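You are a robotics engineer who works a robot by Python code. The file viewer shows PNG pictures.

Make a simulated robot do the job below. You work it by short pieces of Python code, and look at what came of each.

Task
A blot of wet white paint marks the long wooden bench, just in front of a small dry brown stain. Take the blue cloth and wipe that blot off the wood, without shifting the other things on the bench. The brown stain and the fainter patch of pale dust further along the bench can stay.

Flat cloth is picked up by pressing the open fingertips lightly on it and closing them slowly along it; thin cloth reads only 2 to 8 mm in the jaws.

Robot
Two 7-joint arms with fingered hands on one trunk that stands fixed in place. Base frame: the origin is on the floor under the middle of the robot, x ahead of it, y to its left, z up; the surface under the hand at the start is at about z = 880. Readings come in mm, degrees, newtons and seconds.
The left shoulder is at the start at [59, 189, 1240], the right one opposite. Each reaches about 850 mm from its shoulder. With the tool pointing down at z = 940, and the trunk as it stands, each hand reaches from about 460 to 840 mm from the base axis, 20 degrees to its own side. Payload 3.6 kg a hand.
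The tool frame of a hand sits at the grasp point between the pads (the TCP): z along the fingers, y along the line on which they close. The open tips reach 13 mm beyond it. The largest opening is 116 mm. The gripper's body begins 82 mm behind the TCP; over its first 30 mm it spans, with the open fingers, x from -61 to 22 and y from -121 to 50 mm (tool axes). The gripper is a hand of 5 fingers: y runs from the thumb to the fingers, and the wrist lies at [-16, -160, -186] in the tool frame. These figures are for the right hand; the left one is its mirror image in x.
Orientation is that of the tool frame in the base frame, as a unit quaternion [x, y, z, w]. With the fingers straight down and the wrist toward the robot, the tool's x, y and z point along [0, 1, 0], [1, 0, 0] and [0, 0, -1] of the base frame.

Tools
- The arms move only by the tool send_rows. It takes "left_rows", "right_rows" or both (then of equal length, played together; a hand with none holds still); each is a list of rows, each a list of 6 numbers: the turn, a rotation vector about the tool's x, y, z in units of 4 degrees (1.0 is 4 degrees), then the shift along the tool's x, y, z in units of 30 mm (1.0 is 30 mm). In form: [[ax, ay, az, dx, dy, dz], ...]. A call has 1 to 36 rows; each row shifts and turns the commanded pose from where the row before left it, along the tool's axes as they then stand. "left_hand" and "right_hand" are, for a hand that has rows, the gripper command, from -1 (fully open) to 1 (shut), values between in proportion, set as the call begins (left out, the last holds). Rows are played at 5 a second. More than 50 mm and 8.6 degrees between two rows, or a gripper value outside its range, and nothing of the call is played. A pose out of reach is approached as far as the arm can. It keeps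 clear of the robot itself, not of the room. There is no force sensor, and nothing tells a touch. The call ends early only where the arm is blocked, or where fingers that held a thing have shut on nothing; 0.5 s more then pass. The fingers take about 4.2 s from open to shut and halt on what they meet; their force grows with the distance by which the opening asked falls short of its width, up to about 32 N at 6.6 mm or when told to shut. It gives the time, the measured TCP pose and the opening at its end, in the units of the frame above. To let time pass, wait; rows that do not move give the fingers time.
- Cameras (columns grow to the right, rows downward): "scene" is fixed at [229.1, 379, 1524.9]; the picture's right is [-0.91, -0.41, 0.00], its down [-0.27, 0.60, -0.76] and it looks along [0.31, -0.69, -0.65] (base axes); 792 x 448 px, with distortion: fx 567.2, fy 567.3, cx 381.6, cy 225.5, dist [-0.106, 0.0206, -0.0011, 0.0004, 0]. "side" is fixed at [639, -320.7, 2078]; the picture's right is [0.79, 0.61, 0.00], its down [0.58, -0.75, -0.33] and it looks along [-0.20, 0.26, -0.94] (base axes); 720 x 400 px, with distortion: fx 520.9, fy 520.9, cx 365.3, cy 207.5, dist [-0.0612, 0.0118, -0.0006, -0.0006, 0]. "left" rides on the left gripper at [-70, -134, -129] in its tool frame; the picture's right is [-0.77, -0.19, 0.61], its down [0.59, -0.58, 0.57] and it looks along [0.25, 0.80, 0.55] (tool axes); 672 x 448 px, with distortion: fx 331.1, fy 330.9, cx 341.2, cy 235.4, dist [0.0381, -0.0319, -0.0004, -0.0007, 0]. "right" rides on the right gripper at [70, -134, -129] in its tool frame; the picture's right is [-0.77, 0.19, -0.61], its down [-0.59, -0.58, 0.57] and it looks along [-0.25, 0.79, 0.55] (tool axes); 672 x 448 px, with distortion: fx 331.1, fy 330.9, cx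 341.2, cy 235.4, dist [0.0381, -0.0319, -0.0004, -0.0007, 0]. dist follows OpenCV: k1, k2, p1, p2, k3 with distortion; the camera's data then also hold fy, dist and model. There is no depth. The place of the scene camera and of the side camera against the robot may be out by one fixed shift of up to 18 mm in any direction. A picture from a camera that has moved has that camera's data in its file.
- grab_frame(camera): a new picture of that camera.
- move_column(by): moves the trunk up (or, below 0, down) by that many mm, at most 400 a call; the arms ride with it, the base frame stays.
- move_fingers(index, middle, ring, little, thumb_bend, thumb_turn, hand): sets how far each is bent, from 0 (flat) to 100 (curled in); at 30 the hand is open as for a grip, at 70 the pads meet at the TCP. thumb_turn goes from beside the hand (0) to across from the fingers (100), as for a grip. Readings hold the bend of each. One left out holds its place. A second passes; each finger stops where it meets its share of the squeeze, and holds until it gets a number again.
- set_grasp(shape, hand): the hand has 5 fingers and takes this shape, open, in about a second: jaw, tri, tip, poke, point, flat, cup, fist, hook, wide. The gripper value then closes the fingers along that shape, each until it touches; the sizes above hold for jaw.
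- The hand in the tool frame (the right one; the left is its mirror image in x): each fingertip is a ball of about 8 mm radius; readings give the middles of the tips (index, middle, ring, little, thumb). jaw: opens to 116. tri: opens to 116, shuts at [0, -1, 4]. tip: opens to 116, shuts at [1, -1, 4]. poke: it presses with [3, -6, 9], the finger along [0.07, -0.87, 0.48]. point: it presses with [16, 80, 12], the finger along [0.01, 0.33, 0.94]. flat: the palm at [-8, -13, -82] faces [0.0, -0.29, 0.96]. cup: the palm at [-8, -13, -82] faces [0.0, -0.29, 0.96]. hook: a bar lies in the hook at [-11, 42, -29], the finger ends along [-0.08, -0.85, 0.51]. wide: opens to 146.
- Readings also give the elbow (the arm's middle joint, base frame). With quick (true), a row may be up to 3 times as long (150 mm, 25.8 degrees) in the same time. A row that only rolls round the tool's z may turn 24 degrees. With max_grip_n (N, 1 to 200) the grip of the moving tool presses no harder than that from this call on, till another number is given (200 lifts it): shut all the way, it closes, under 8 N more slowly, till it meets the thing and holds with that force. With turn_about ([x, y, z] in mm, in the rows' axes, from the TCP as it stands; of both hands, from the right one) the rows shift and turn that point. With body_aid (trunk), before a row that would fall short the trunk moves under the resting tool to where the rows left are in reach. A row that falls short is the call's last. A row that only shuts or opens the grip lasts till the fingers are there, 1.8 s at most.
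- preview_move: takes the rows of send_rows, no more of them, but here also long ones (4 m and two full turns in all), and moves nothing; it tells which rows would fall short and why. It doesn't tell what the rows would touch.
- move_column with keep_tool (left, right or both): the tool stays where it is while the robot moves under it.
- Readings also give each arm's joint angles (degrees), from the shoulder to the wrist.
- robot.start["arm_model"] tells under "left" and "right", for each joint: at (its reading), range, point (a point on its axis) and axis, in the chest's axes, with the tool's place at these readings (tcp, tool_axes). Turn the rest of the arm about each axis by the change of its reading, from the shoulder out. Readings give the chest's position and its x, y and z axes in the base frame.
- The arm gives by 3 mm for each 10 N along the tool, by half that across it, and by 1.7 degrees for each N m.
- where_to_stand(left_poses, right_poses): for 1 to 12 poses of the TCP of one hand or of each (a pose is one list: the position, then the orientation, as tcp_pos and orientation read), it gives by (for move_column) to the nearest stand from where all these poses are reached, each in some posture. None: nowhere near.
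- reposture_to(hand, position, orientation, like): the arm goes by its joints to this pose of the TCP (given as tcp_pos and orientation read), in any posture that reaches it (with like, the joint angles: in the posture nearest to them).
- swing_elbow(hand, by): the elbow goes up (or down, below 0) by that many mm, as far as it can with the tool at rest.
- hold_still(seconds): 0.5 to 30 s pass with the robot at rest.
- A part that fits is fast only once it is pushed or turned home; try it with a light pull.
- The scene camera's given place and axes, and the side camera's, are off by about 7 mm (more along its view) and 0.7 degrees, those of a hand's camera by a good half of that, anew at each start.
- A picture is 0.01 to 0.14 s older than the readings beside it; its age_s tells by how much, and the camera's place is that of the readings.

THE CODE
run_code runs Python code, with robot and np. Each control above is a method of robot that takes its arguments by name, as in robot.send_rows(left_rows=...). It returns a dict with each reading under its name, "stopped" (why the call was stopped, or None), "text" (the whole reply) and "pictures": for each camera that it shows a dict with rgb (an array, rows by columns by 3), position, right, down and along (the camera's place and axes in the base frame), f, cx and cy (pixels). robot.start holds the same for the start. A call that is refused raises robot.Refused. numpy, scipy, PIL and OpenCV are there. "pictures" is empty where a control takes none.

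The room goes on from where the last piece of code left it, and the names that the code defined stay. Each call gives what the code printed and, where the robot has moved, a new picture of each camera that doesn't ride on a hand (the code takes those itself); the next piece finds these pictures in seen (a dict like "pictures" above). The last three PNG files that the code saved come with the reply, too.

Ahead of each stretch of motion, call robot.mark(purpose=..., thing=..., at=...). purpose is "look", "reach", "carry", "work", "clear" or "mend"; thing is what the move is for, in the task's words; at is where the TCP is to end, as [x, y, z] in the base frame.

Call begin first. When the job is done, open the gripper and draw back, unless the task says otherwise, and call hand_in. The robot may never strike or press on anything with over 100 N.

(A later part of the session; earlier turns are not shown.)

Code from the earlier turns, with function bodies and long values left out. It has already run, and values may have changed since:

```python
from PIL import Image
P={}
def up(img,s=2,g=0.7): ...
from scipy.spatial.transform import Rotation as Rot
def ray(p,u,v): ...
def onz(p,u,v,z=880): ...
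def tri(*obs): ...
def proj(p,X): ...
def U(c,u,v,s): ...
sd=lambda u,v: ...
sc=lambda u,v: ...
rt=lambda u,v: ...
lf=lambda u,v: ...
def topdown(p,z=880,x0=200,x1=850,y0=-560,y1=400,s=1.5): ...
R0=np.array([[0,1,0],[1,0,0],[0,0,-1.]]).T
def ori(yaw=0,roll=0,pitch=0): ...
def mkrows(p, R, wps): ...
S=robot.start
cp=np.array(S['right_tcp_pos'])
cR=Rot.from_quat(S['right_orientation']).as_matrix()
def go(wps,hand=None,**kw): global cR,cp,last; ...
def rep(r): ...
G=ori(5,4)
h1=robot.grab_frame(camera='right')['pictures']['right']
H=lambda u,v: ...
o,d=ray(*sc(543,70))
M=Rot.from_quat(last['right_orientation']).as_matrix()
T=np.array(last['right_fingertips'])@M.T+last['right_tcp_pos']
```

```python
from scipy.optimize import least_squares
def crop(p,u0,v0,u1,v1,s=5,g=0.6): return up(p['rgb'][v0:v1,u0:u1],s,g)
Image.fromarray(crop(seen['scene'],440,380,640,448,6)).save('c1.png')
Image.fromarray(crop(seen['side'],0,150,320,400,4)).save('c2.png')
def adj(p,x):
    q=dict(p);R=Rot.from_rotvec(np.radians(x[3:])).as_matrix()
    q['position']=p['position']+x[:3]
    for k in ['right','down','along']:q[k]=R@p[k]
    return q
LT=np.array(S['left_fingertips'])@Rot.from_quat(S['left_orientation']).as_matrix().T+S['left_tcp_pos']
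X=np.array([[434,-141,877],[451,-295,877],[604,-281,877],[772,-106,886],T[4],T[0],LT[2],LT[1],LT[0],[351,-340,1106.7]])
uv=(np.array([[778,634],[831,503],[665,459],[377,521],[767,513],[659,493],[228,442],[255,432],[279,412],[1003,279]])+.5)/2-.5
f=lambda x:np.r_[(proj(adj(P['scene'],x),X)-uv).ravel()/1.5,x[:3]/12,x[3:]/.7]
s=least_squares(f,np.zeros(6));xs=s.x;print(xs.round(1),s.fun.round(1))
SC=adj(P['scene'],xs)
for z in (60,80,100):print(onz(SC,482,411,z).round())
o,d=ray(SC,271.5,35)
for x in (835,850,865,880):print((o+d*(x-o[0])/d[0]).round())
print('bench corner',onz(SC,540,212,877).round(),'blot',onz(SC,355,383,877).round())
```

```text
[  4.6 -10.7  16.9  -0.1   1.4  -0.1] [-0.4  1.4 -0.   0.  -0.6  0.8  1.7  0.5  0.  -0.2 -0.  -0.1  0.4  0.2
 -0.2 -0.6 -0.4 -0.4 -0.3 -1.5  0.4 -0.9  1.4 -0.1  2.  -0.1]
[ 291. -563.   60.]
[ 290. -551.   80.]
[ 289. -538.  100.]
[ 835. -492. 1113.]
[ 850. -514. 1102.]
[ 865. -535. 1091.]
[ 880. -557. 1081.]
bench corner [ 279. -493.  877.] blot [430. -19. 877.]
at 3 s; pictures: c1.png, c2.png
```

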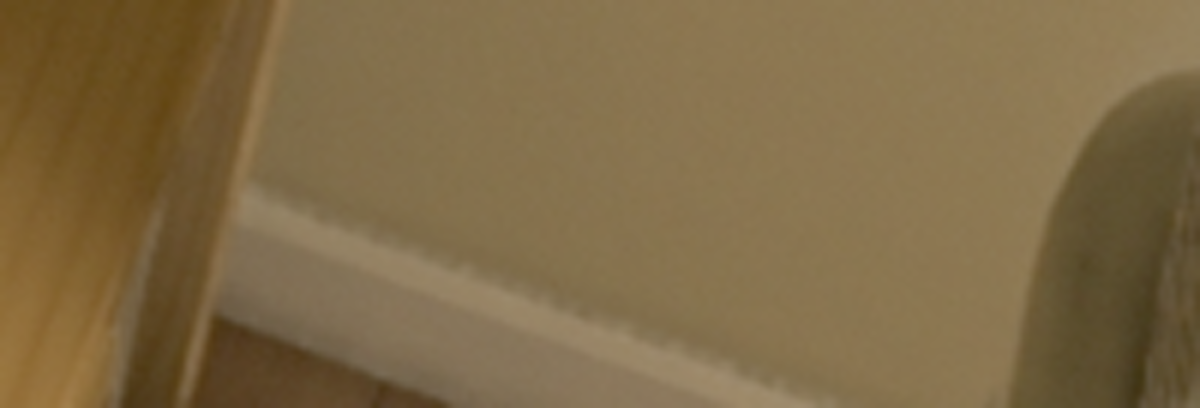

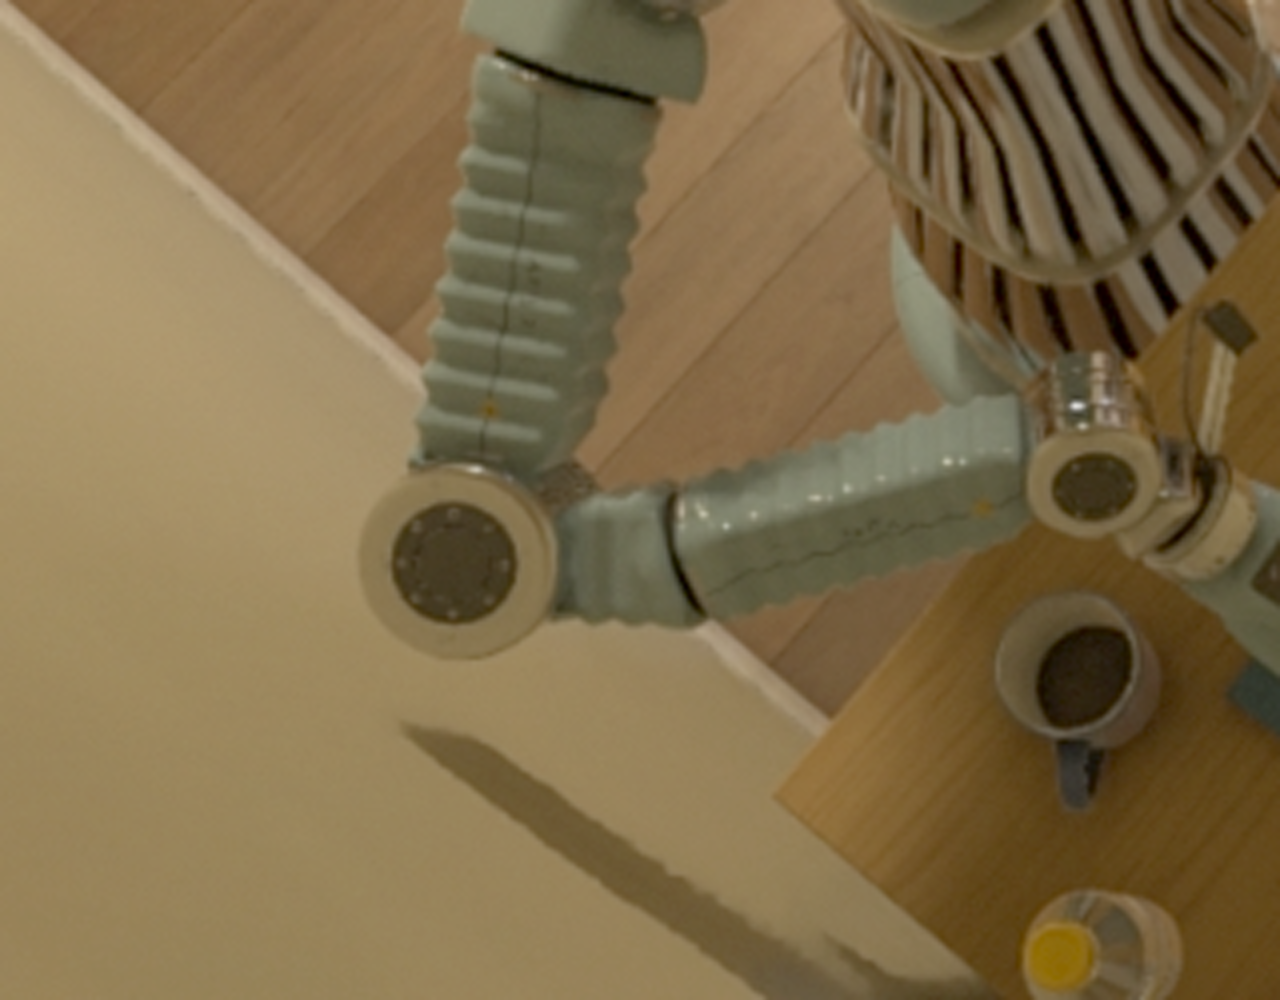

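```python
go([([518,-207,905],G,3),([518,-207,893],G,3)])
def hp(name='h.png'):
    h=robot.grab_frame(camera='right')['pictures']['right'];Image.fromarray(up(h['rgb'])).save(name);return h
h2=hp()
```

```text
t 5.0 stopped None cmd [ 518. -207.  893.] meas [ 518.  -207.2  895.7] drot [-0.25 -0.2  -0.04] w 69.7 bend [46.0, 46.0, 46.0, 46.0, 46.0, 99.0]
 tips tool [[9.7, 42.1, 4.4], [-10.5, 42.4, 4.1], [-27.5, 42.5, 0.1], [-43.8, 46.2, -16.9], [-0.2, -44.2, 4.8]]
 tips [[559.1, -193.6, 892.1], [561.2, -213.7, 891.1], [562.7, -230.8, 894.0], [567.9, -247.8, 909.9], [474.0, -210.9, 890.7]]
 q [26.0, 64.5, -39.3, 119.9, 24.5, -55.1, 60.6] elbow [160.7, -454.2, 1102.9] chest [19.4, -0.5, 1229.9]
at 5 s; pictures: scene, side, h.png
```

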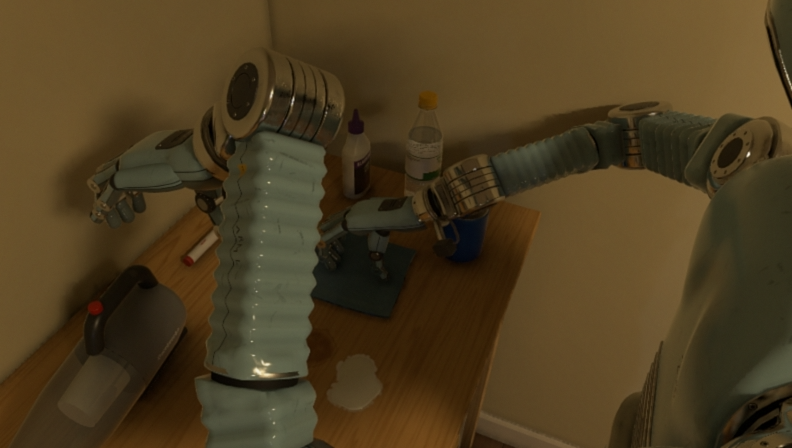

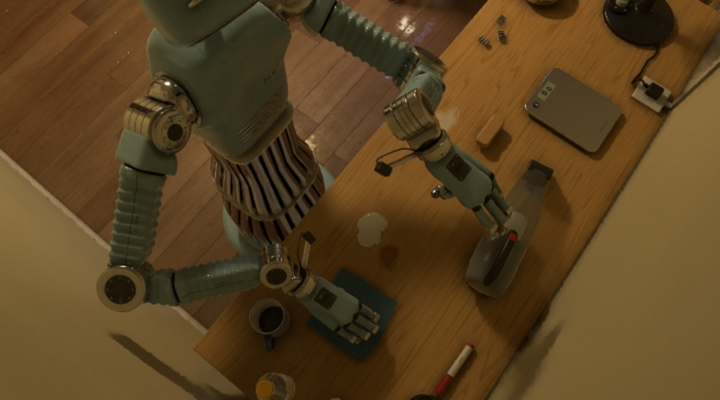

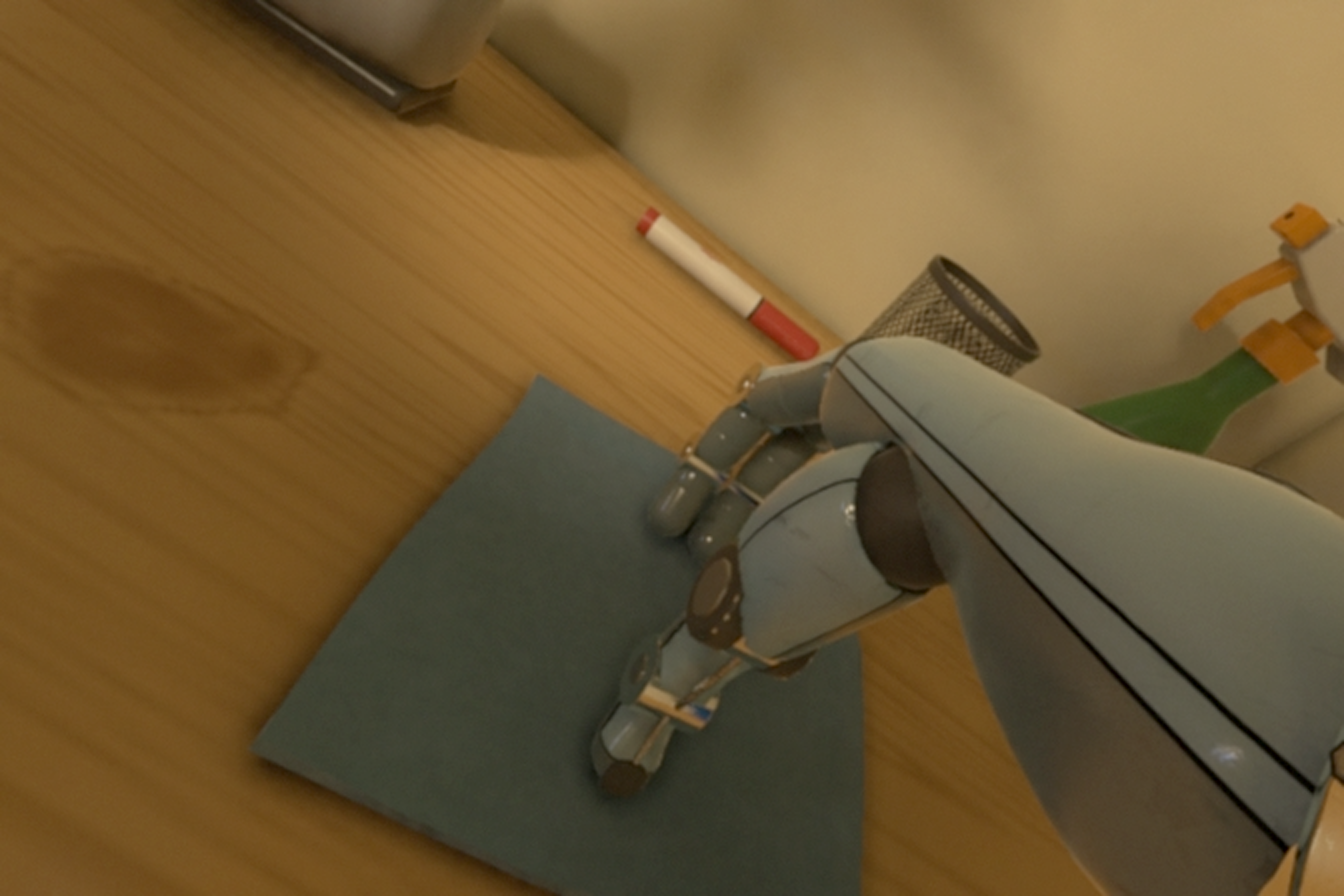

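```python
go([([518,-207,893.3],G,14)],hand=1)
h3=hp()
Image.fromarray(crop(robot.grab_frame(camera='scene')['pictures']['scene'],280,160,520,430,4)).save('c1.png')
```

```text
t 10.7 stopped None cmd [ 518.  -207.   893.3] meas [ 518.6 -206.5  894.1] drot [-0.32 -0.28 -0.04] w 14.5 bend [70.0, 70.0, 72.0, 72.0, 60.0, 100.0]
 tips tool [[9.0, 7.5, 4.7], [-10.3, 9.6, 3.8], [-27.1, 1.6, -0.2], [-43.1, 4.3, -16.0], [-0.2, -8.4, 0.2]]
 tips [[525.3, -196.6, 890.0], [529.1, -215.7, 889.7], [522.6, -233.3, 892.6], [526.7, -250.0, 907.3], [510.2, -207.4, 893.8]]
 q [25.8, 64.3, -39.3, 119.9, 24.1, -55.1, 60.7] elbow [158.6, -457.5, 1103.5] chest [19.4, -0.6, 1229.8]
at 11 s; pictures: scene, side, h.png, c1.png
```

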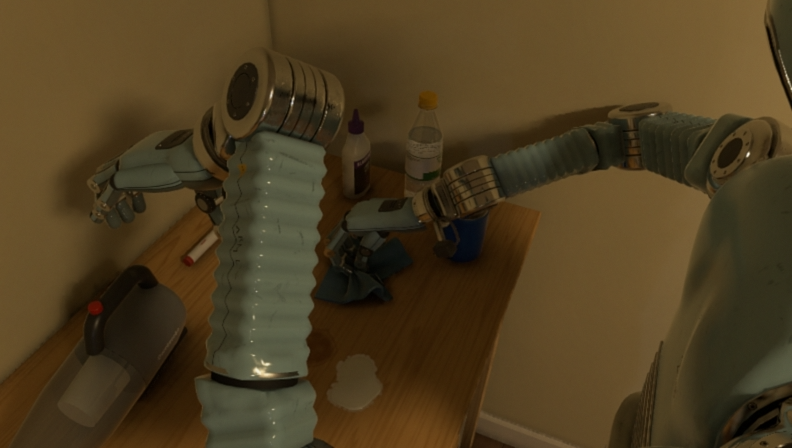

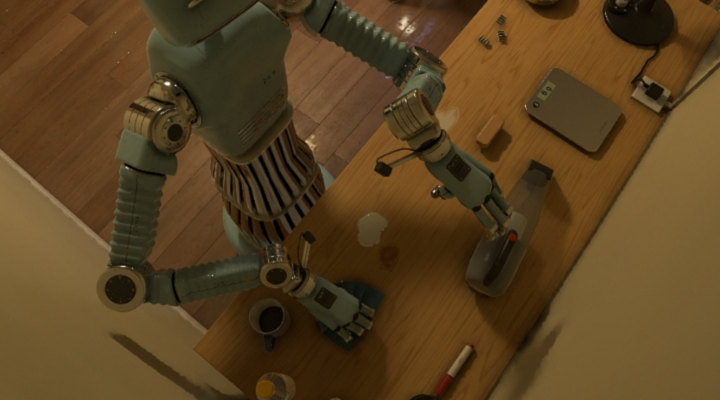

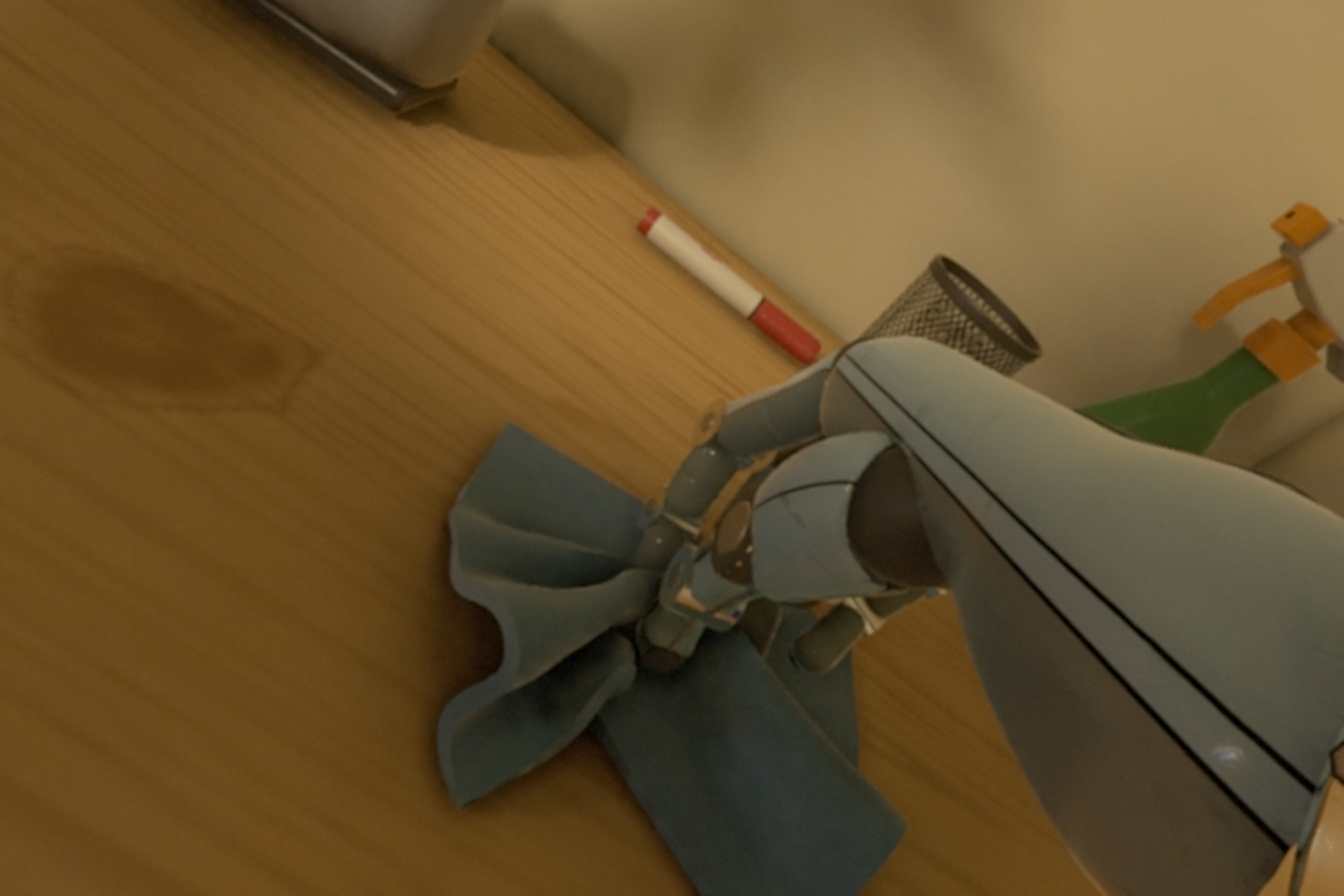

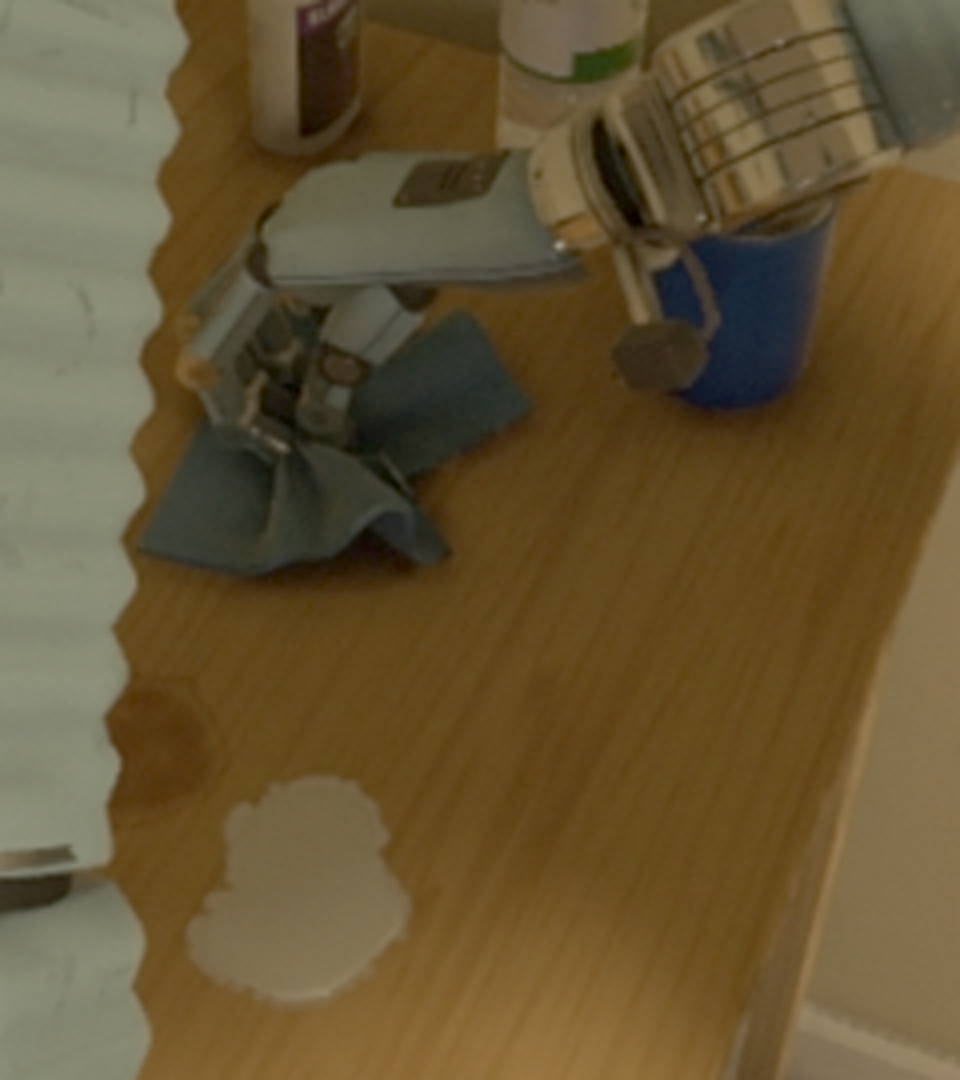

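```python
robot.mark(purpose='carry',thing='blue cloth',at=[430,-100,894])
W=ori(10,4)
go([([516,-203,925],G,3),([500,-180,958],ori(6,4),3),([465,-140,962],ori(8,4),3),([440,-112,945],W,3)])
h4=hp()
Image.fromarray(crop(robot.grab_frame(camera='scene')['pictures']['scene'],280,160,520,430,4)).save('c1.png')
```

```text
t 13.6 stopped None cmd [ 440. -112.  945.] meas [ 439.7 -112.1  943.3] drot [-0.01 -0.1  -0.07] w 14.6 bend [69.0, 69.0, 72.0, 72.0, 60.0, 100.0]
 tips tool [[8.8, 9.2, 3.4], [-10.3, 9.6, 3.8], [-27.1, 1.6, -0.2], [-43.1, 4.3, -16.0], [0.5, -7.8, 0.5]]
 tips [[447.2, -101.6, 940.5], [450.9, -120.3, 938.8], [446.0, -138.5, 941.7], [451.6, -154.8, 956.3], [431.9, -112.9, 942.8]]
 q [30.6, 59.0, -43.4, 140.4, 20.3, -76.7, 66.7] elbow [182.8, -438.0, 1085.5] chest [19.7, -0.8, 1229.1]
at 15 s; pictures: scene, side, h.png, c1.png
```

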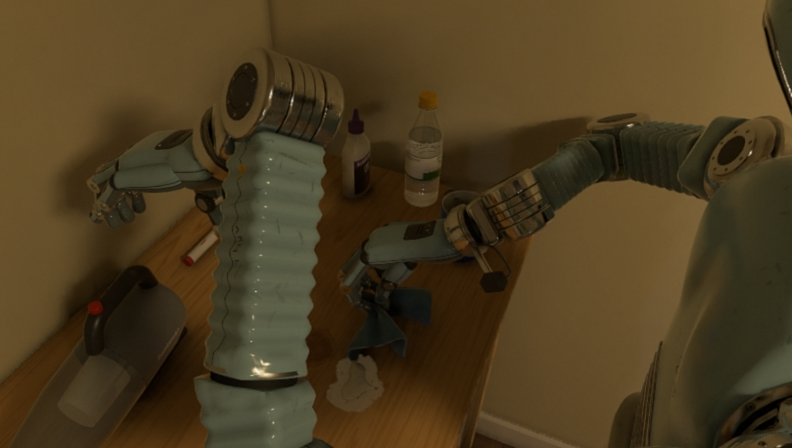

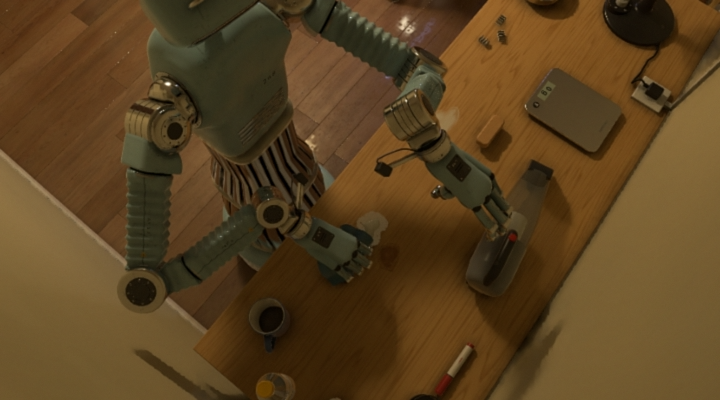

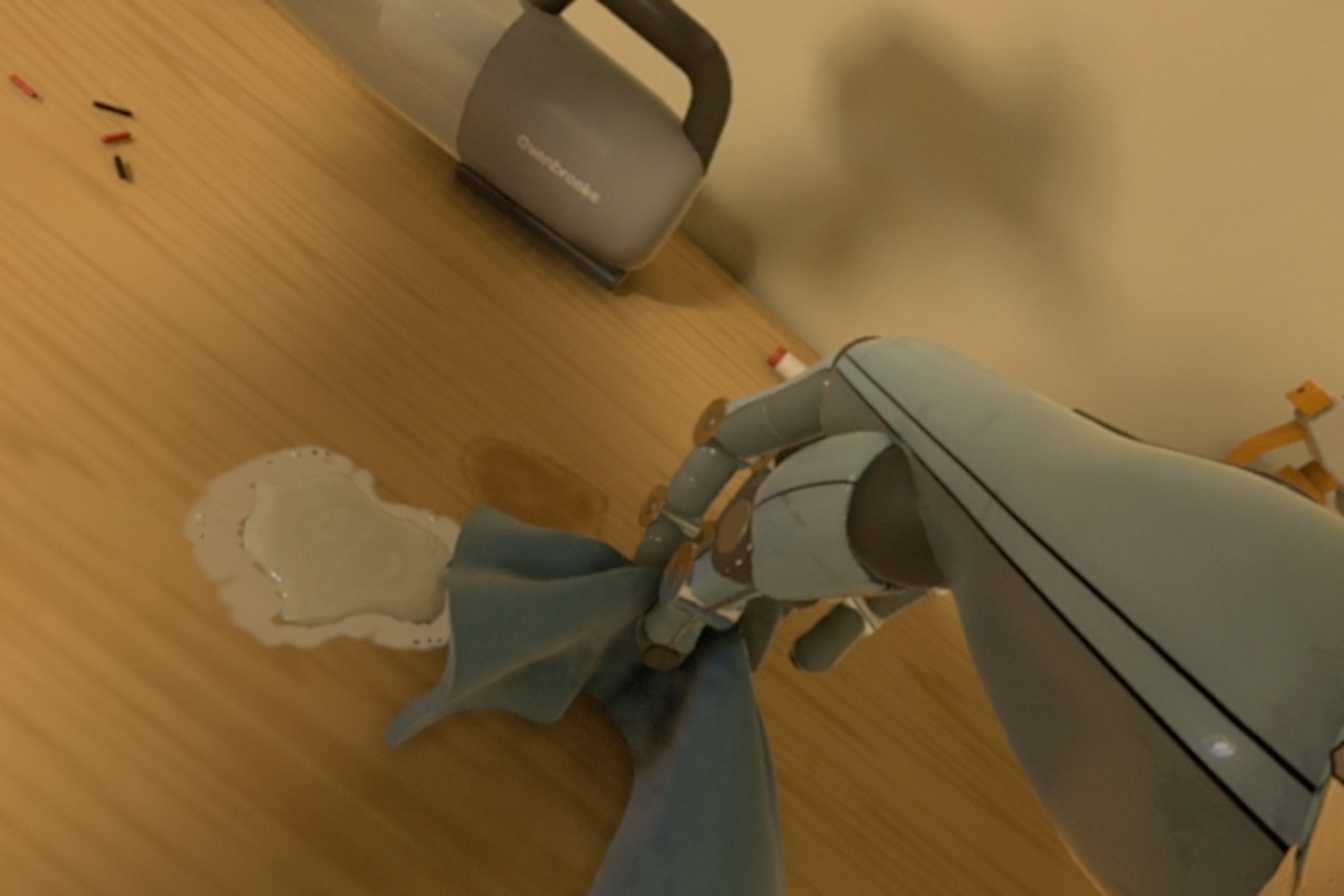

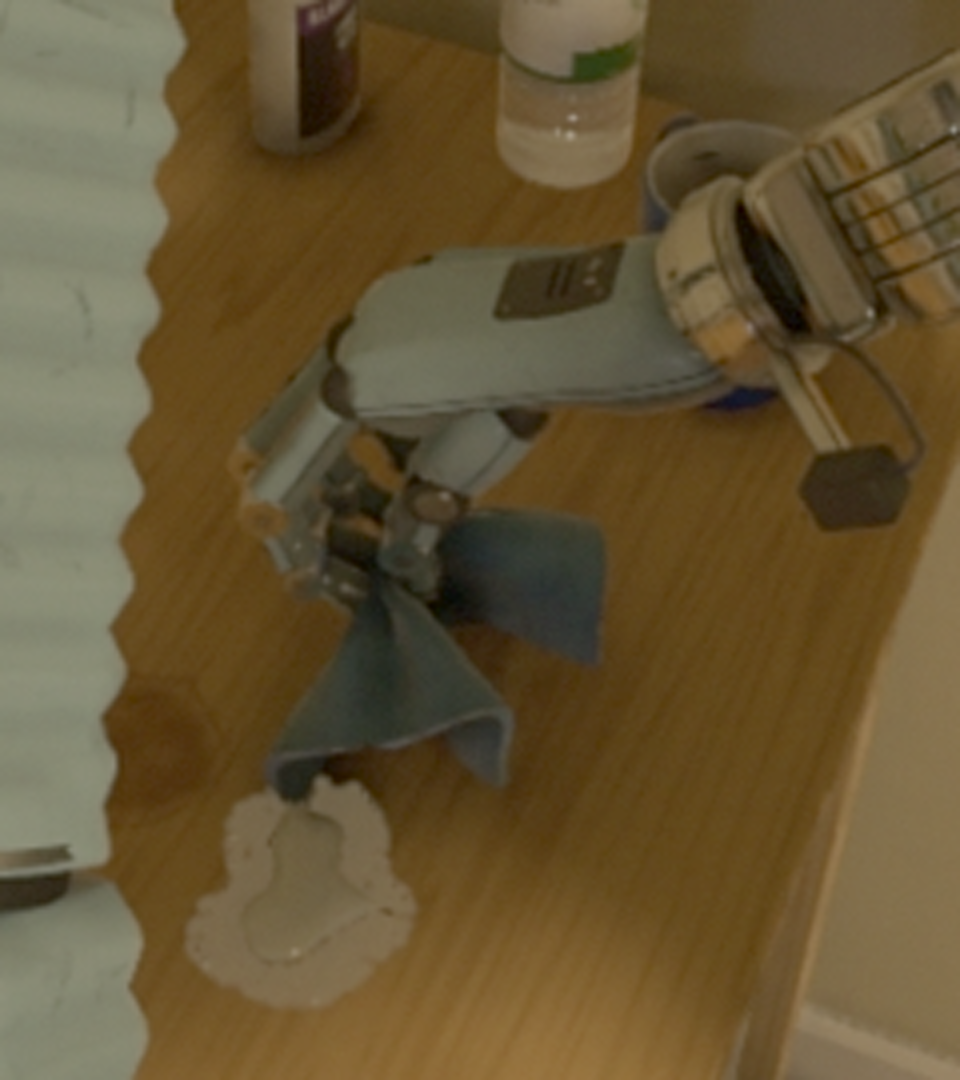

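```python
Image.fromarray(topdown(h4,877,300,700,-250,300,2.5)).save('t3.png')
def scn():
    return adj(robot.grab_frame(camera='scene')['pictures']['scene'],xs)
Image.fromarray(topdown(scn(),878,270,600,-250,150,3)).save('t2.png')
```

```text
at 16 s; pictures: t3.png, t2.png
```

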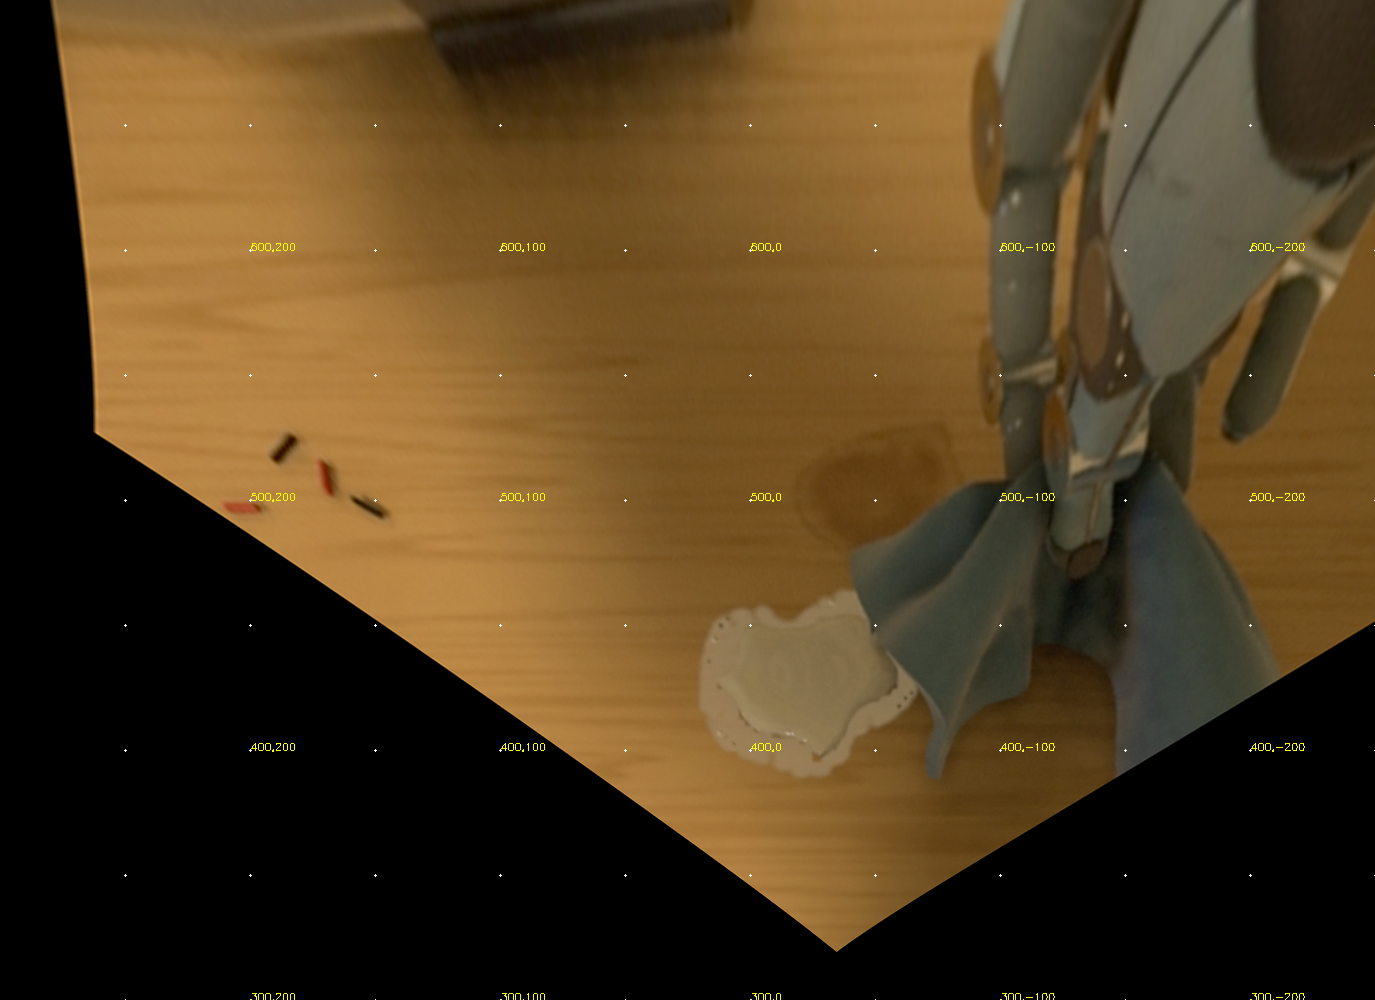

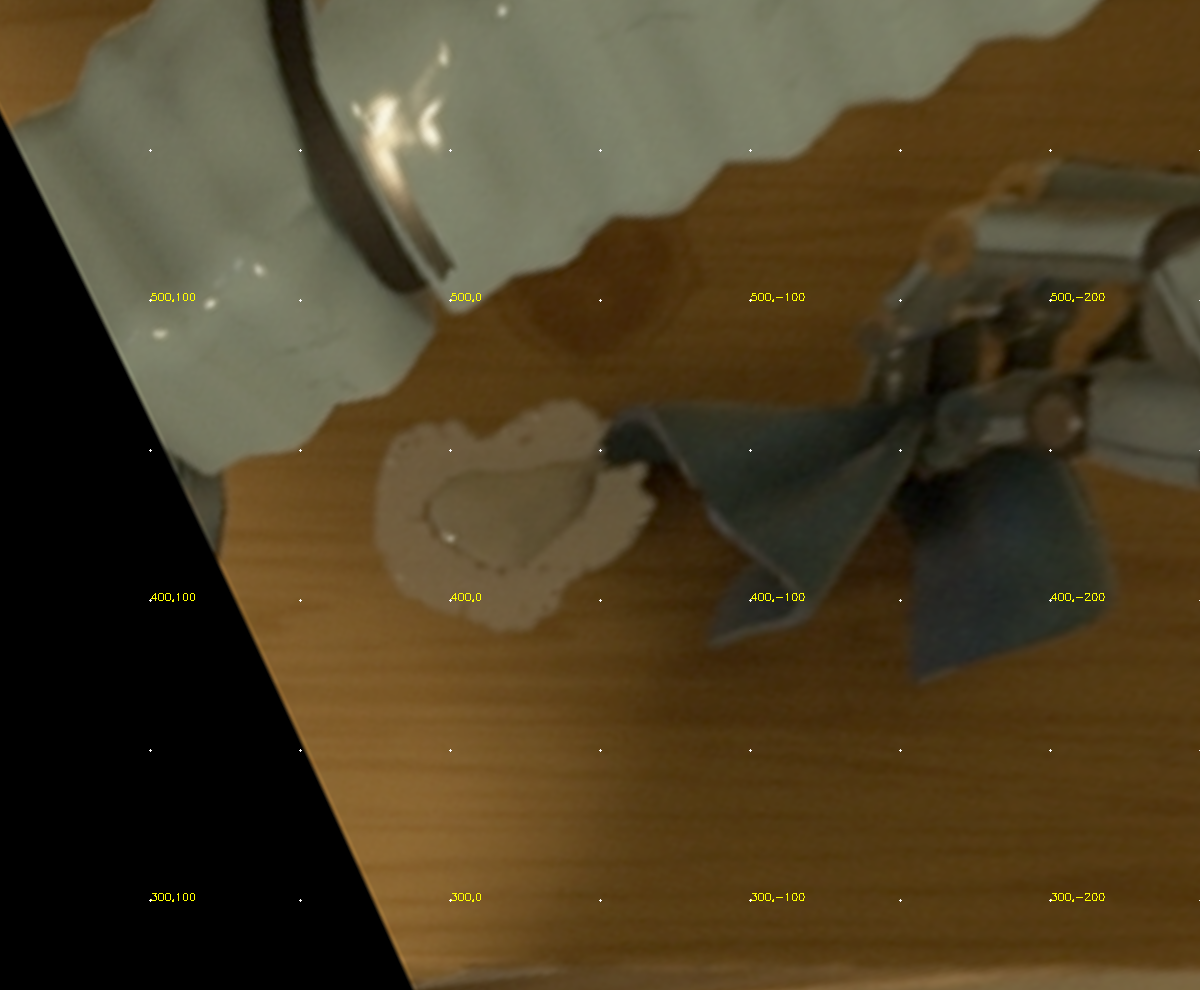

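```python
W=ori(22,4)
rows,_,_=mkrows(cp,cR,[([430,-80,896],W,1),([428,40,894],W,1),([395,40,894],W,1),([395,-80,894],W,1),([460,-80,894],W,1)])
print(robot.preview_move(right_rows=rows)['text'])
robot.mark(purpose='work',thing='blot of white paint',at=[428,-78,895])
go([([432,-88,912],ori(20,4),4),([428,-78,895],W,4)])
h5=hp()
Image.fromarray(crop(scn(),280,180,520,448,4)).save('c1.png')
```

```text
every row is in reach
right fingertips at the last pose, as now bent (base frame): [[465.0, -68.0, 890.0], [472.0, -85.0, 889.0], [472.0, -104.0, 892.0], [480.0, -119.0, 907.0], [452.0, -83.0, 894.0]]
t 18.1 stopped None cmd [428. -78. 895.] meas [427.8 -78.1 897. ] drot [-0.18 -0.15  0.3 ] w 15.1 bend [69.0, 69.0, 72.0, 72.0, 60.0, 100.0]
 tips tool [[8.8, 9.2, 3.4], [-10.3, 9.6, 3.8], [-27.1, 1.6, -0.2], [-43.1, 4.3, -16.0], [1.6, -8.2, -0.2]]
 tips [[433.0, -66.3, 894.2], [440.4, -83.9, 892.5], [439.3, -102.6, 895.4], [448.1, -117.5, 910.1], [419.6, -79.7, 897.3]]
 q [28.3, 57.0, -50.1, 134.9, 16.6, -63.2, 59.2] elbow [175.6, -428.0, 1071.5] chest [19.6, -0.8, 1229.7]
at 19 s; pictures: scene, side, h.png, c1.png
```

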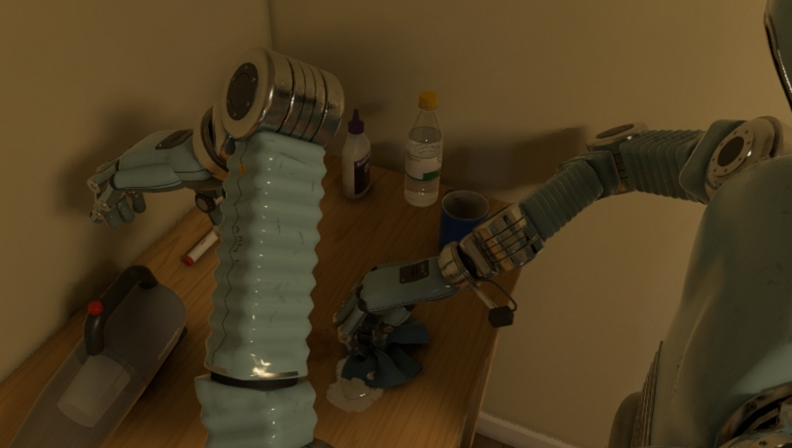

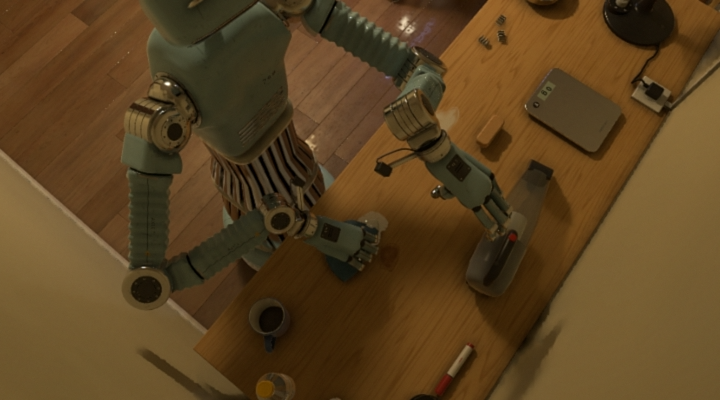

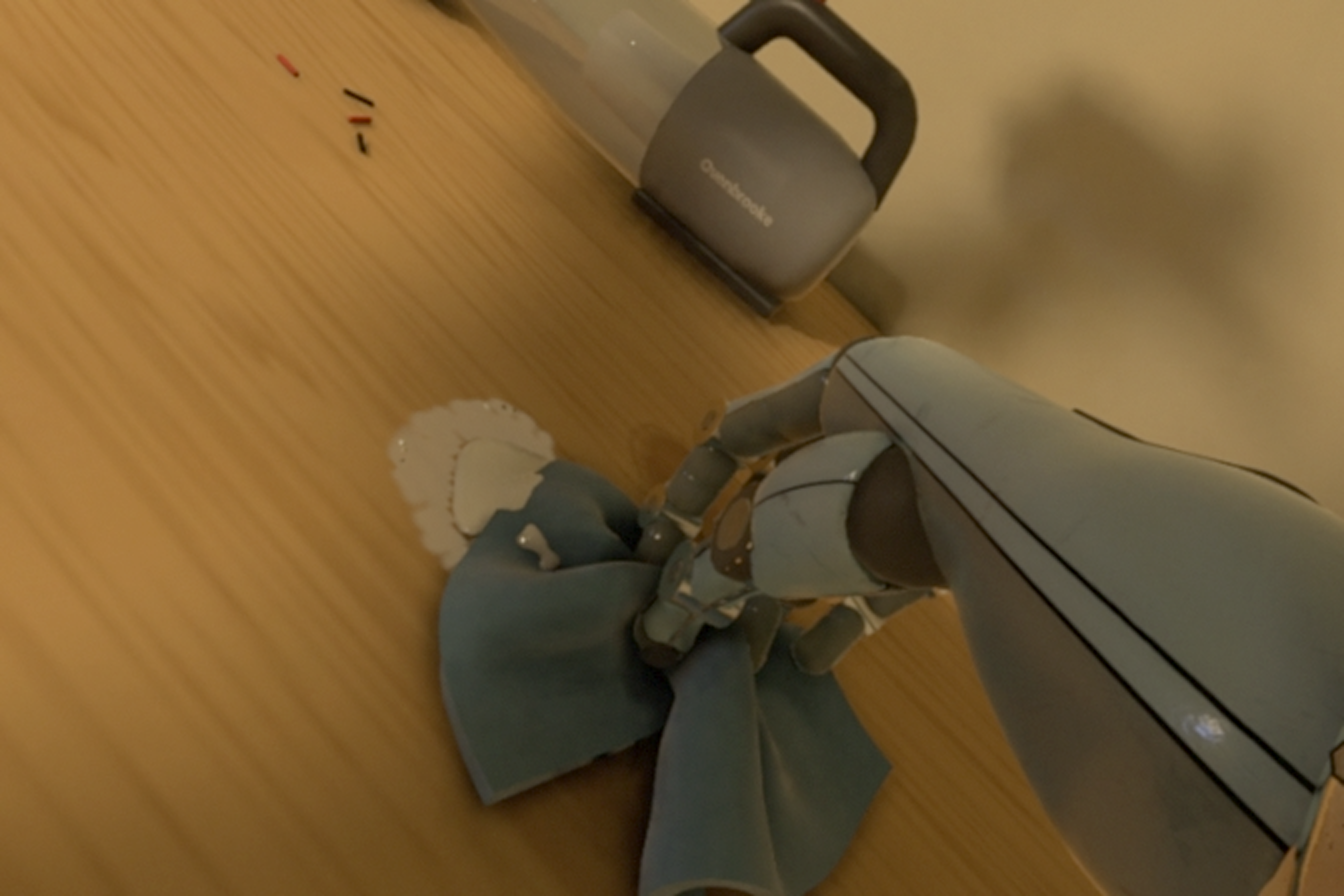

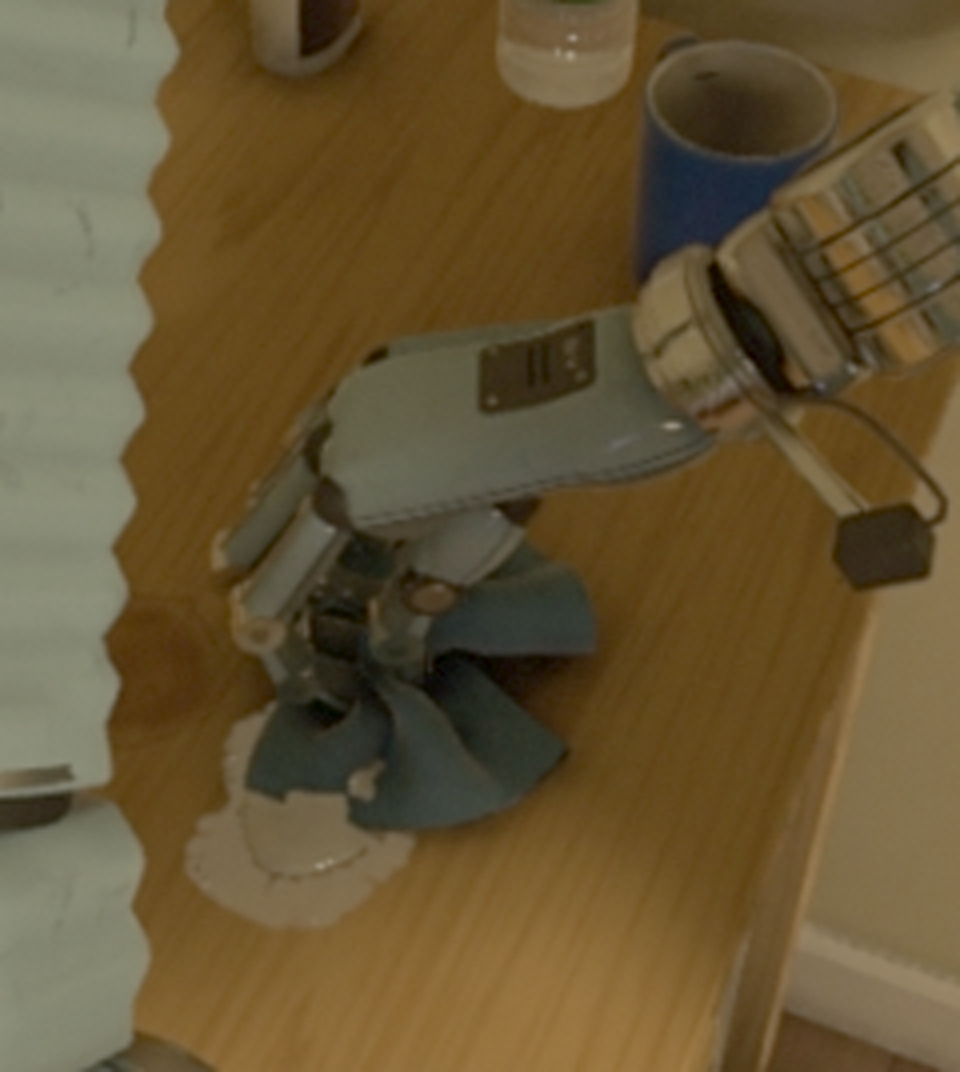

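```python
robot.mark(purpose='work',thing='blot of white paint',at=[428,38,895])
W=ori(26,4)
go([([428,38,894.5],W,14)])
h6=hp()
Image.fromarray(crop(scn(),280,180,520,448,4)).save('c1.png')
```

```text
t 22.7 stopped None cmd [428.   38.  894.5] meas [428.4  38.  895.6] drot [-0.52 -0.29  0.05] w 14.6 bend [69.0, 69.0, 72.0, 72.0, 60.0, 100.0]
 tips tool [[8.8, 9.2, 3.4], [-10.3, 9.6, 3.8], [-27.1, 1.6, -0.2], [-43.1, 4.3, -16.0], [1.6, -8.2, -0.2]]
 tips [[432.8, 50.1, 892.9], [441.5, 33.2, 891.2], [441.7, 14.4, 894.1], [451.4, 0.2, 908.8], [420.3, 35.8, 895.8]]
 q [37.3, 36.2, -57.9, 127.7, 11.1, -74.8, 57.8] elbow [236.3, -334.2, 1022.8] chest [19.3, -0.6, 1229.8]
at 24 s; pictures: scene, side, h.png, c1.png
```

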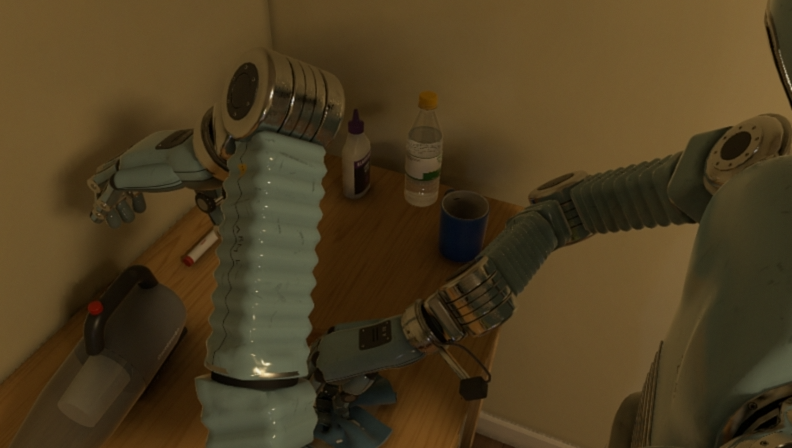

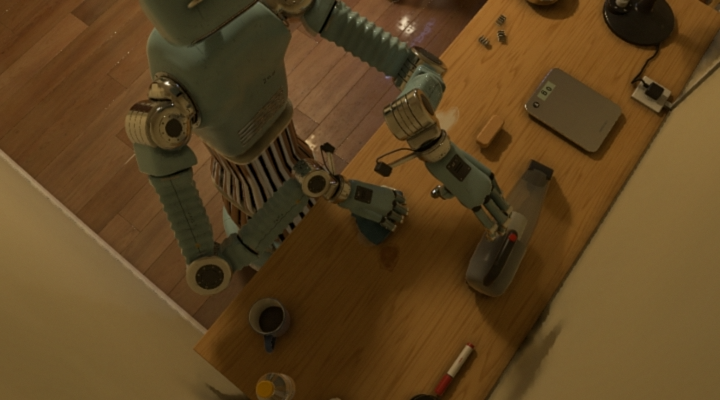

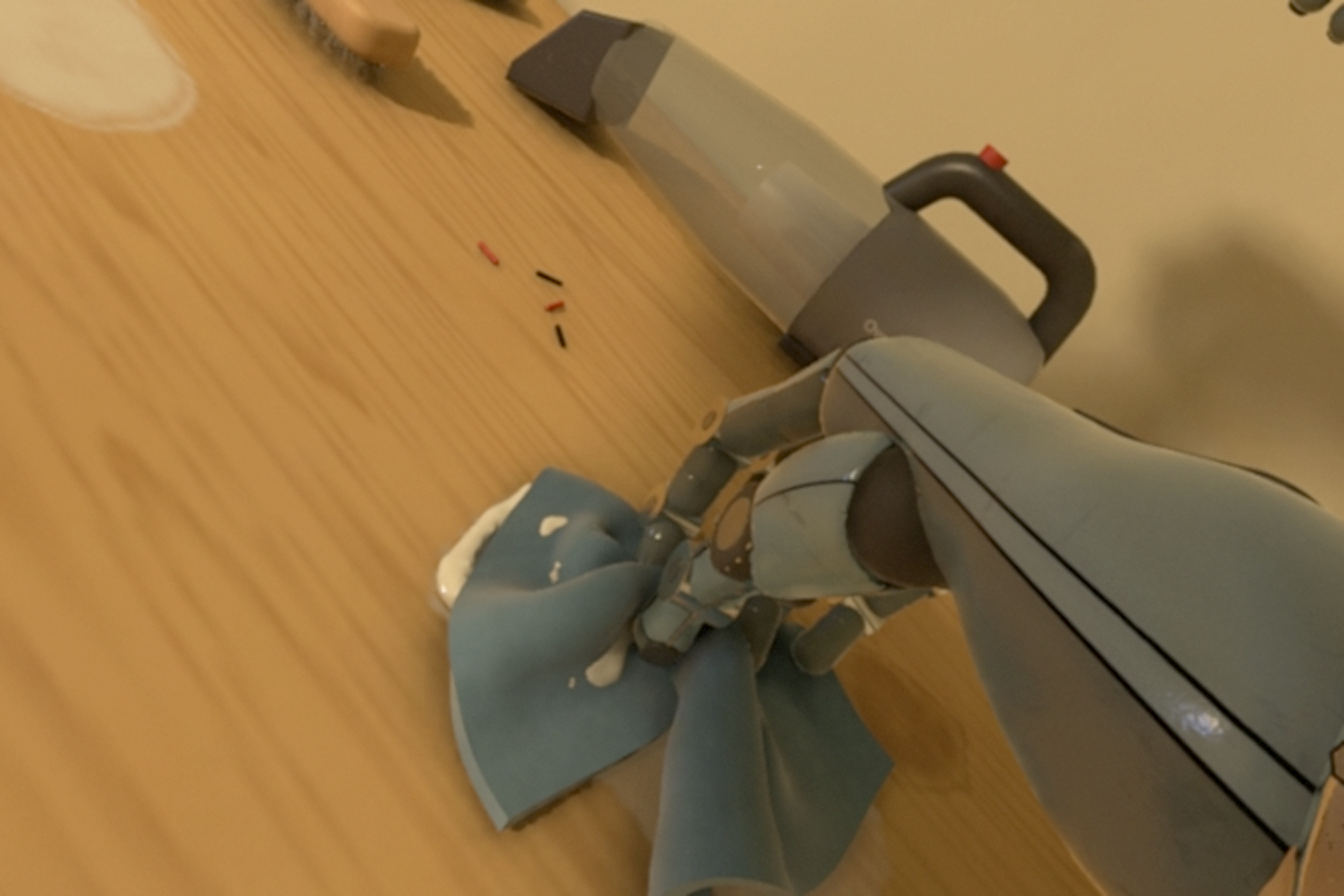

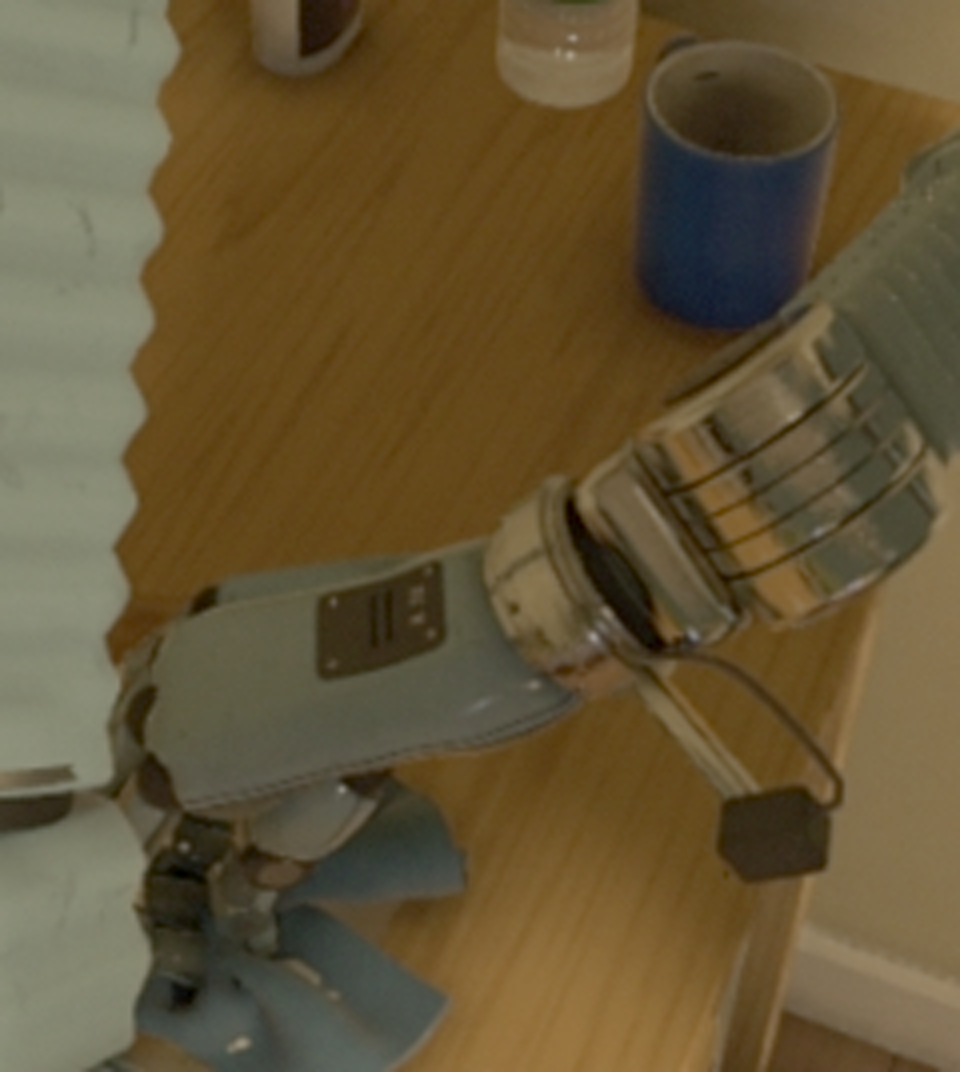

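```python
h7=hp()
Image.fromarray(np.hstack([topdown(h,878,320,540,-100,160,3) for h in (h6,h7)])).save('t3.png')
Image.fromarray(topdown(robot.grab_frame(camera='side')['pictures']['side'],878,300,560,-150,160,3)).save('t1.png')
```

```text
at 26 s; pictures: h.png, t3.png, t1.png
```

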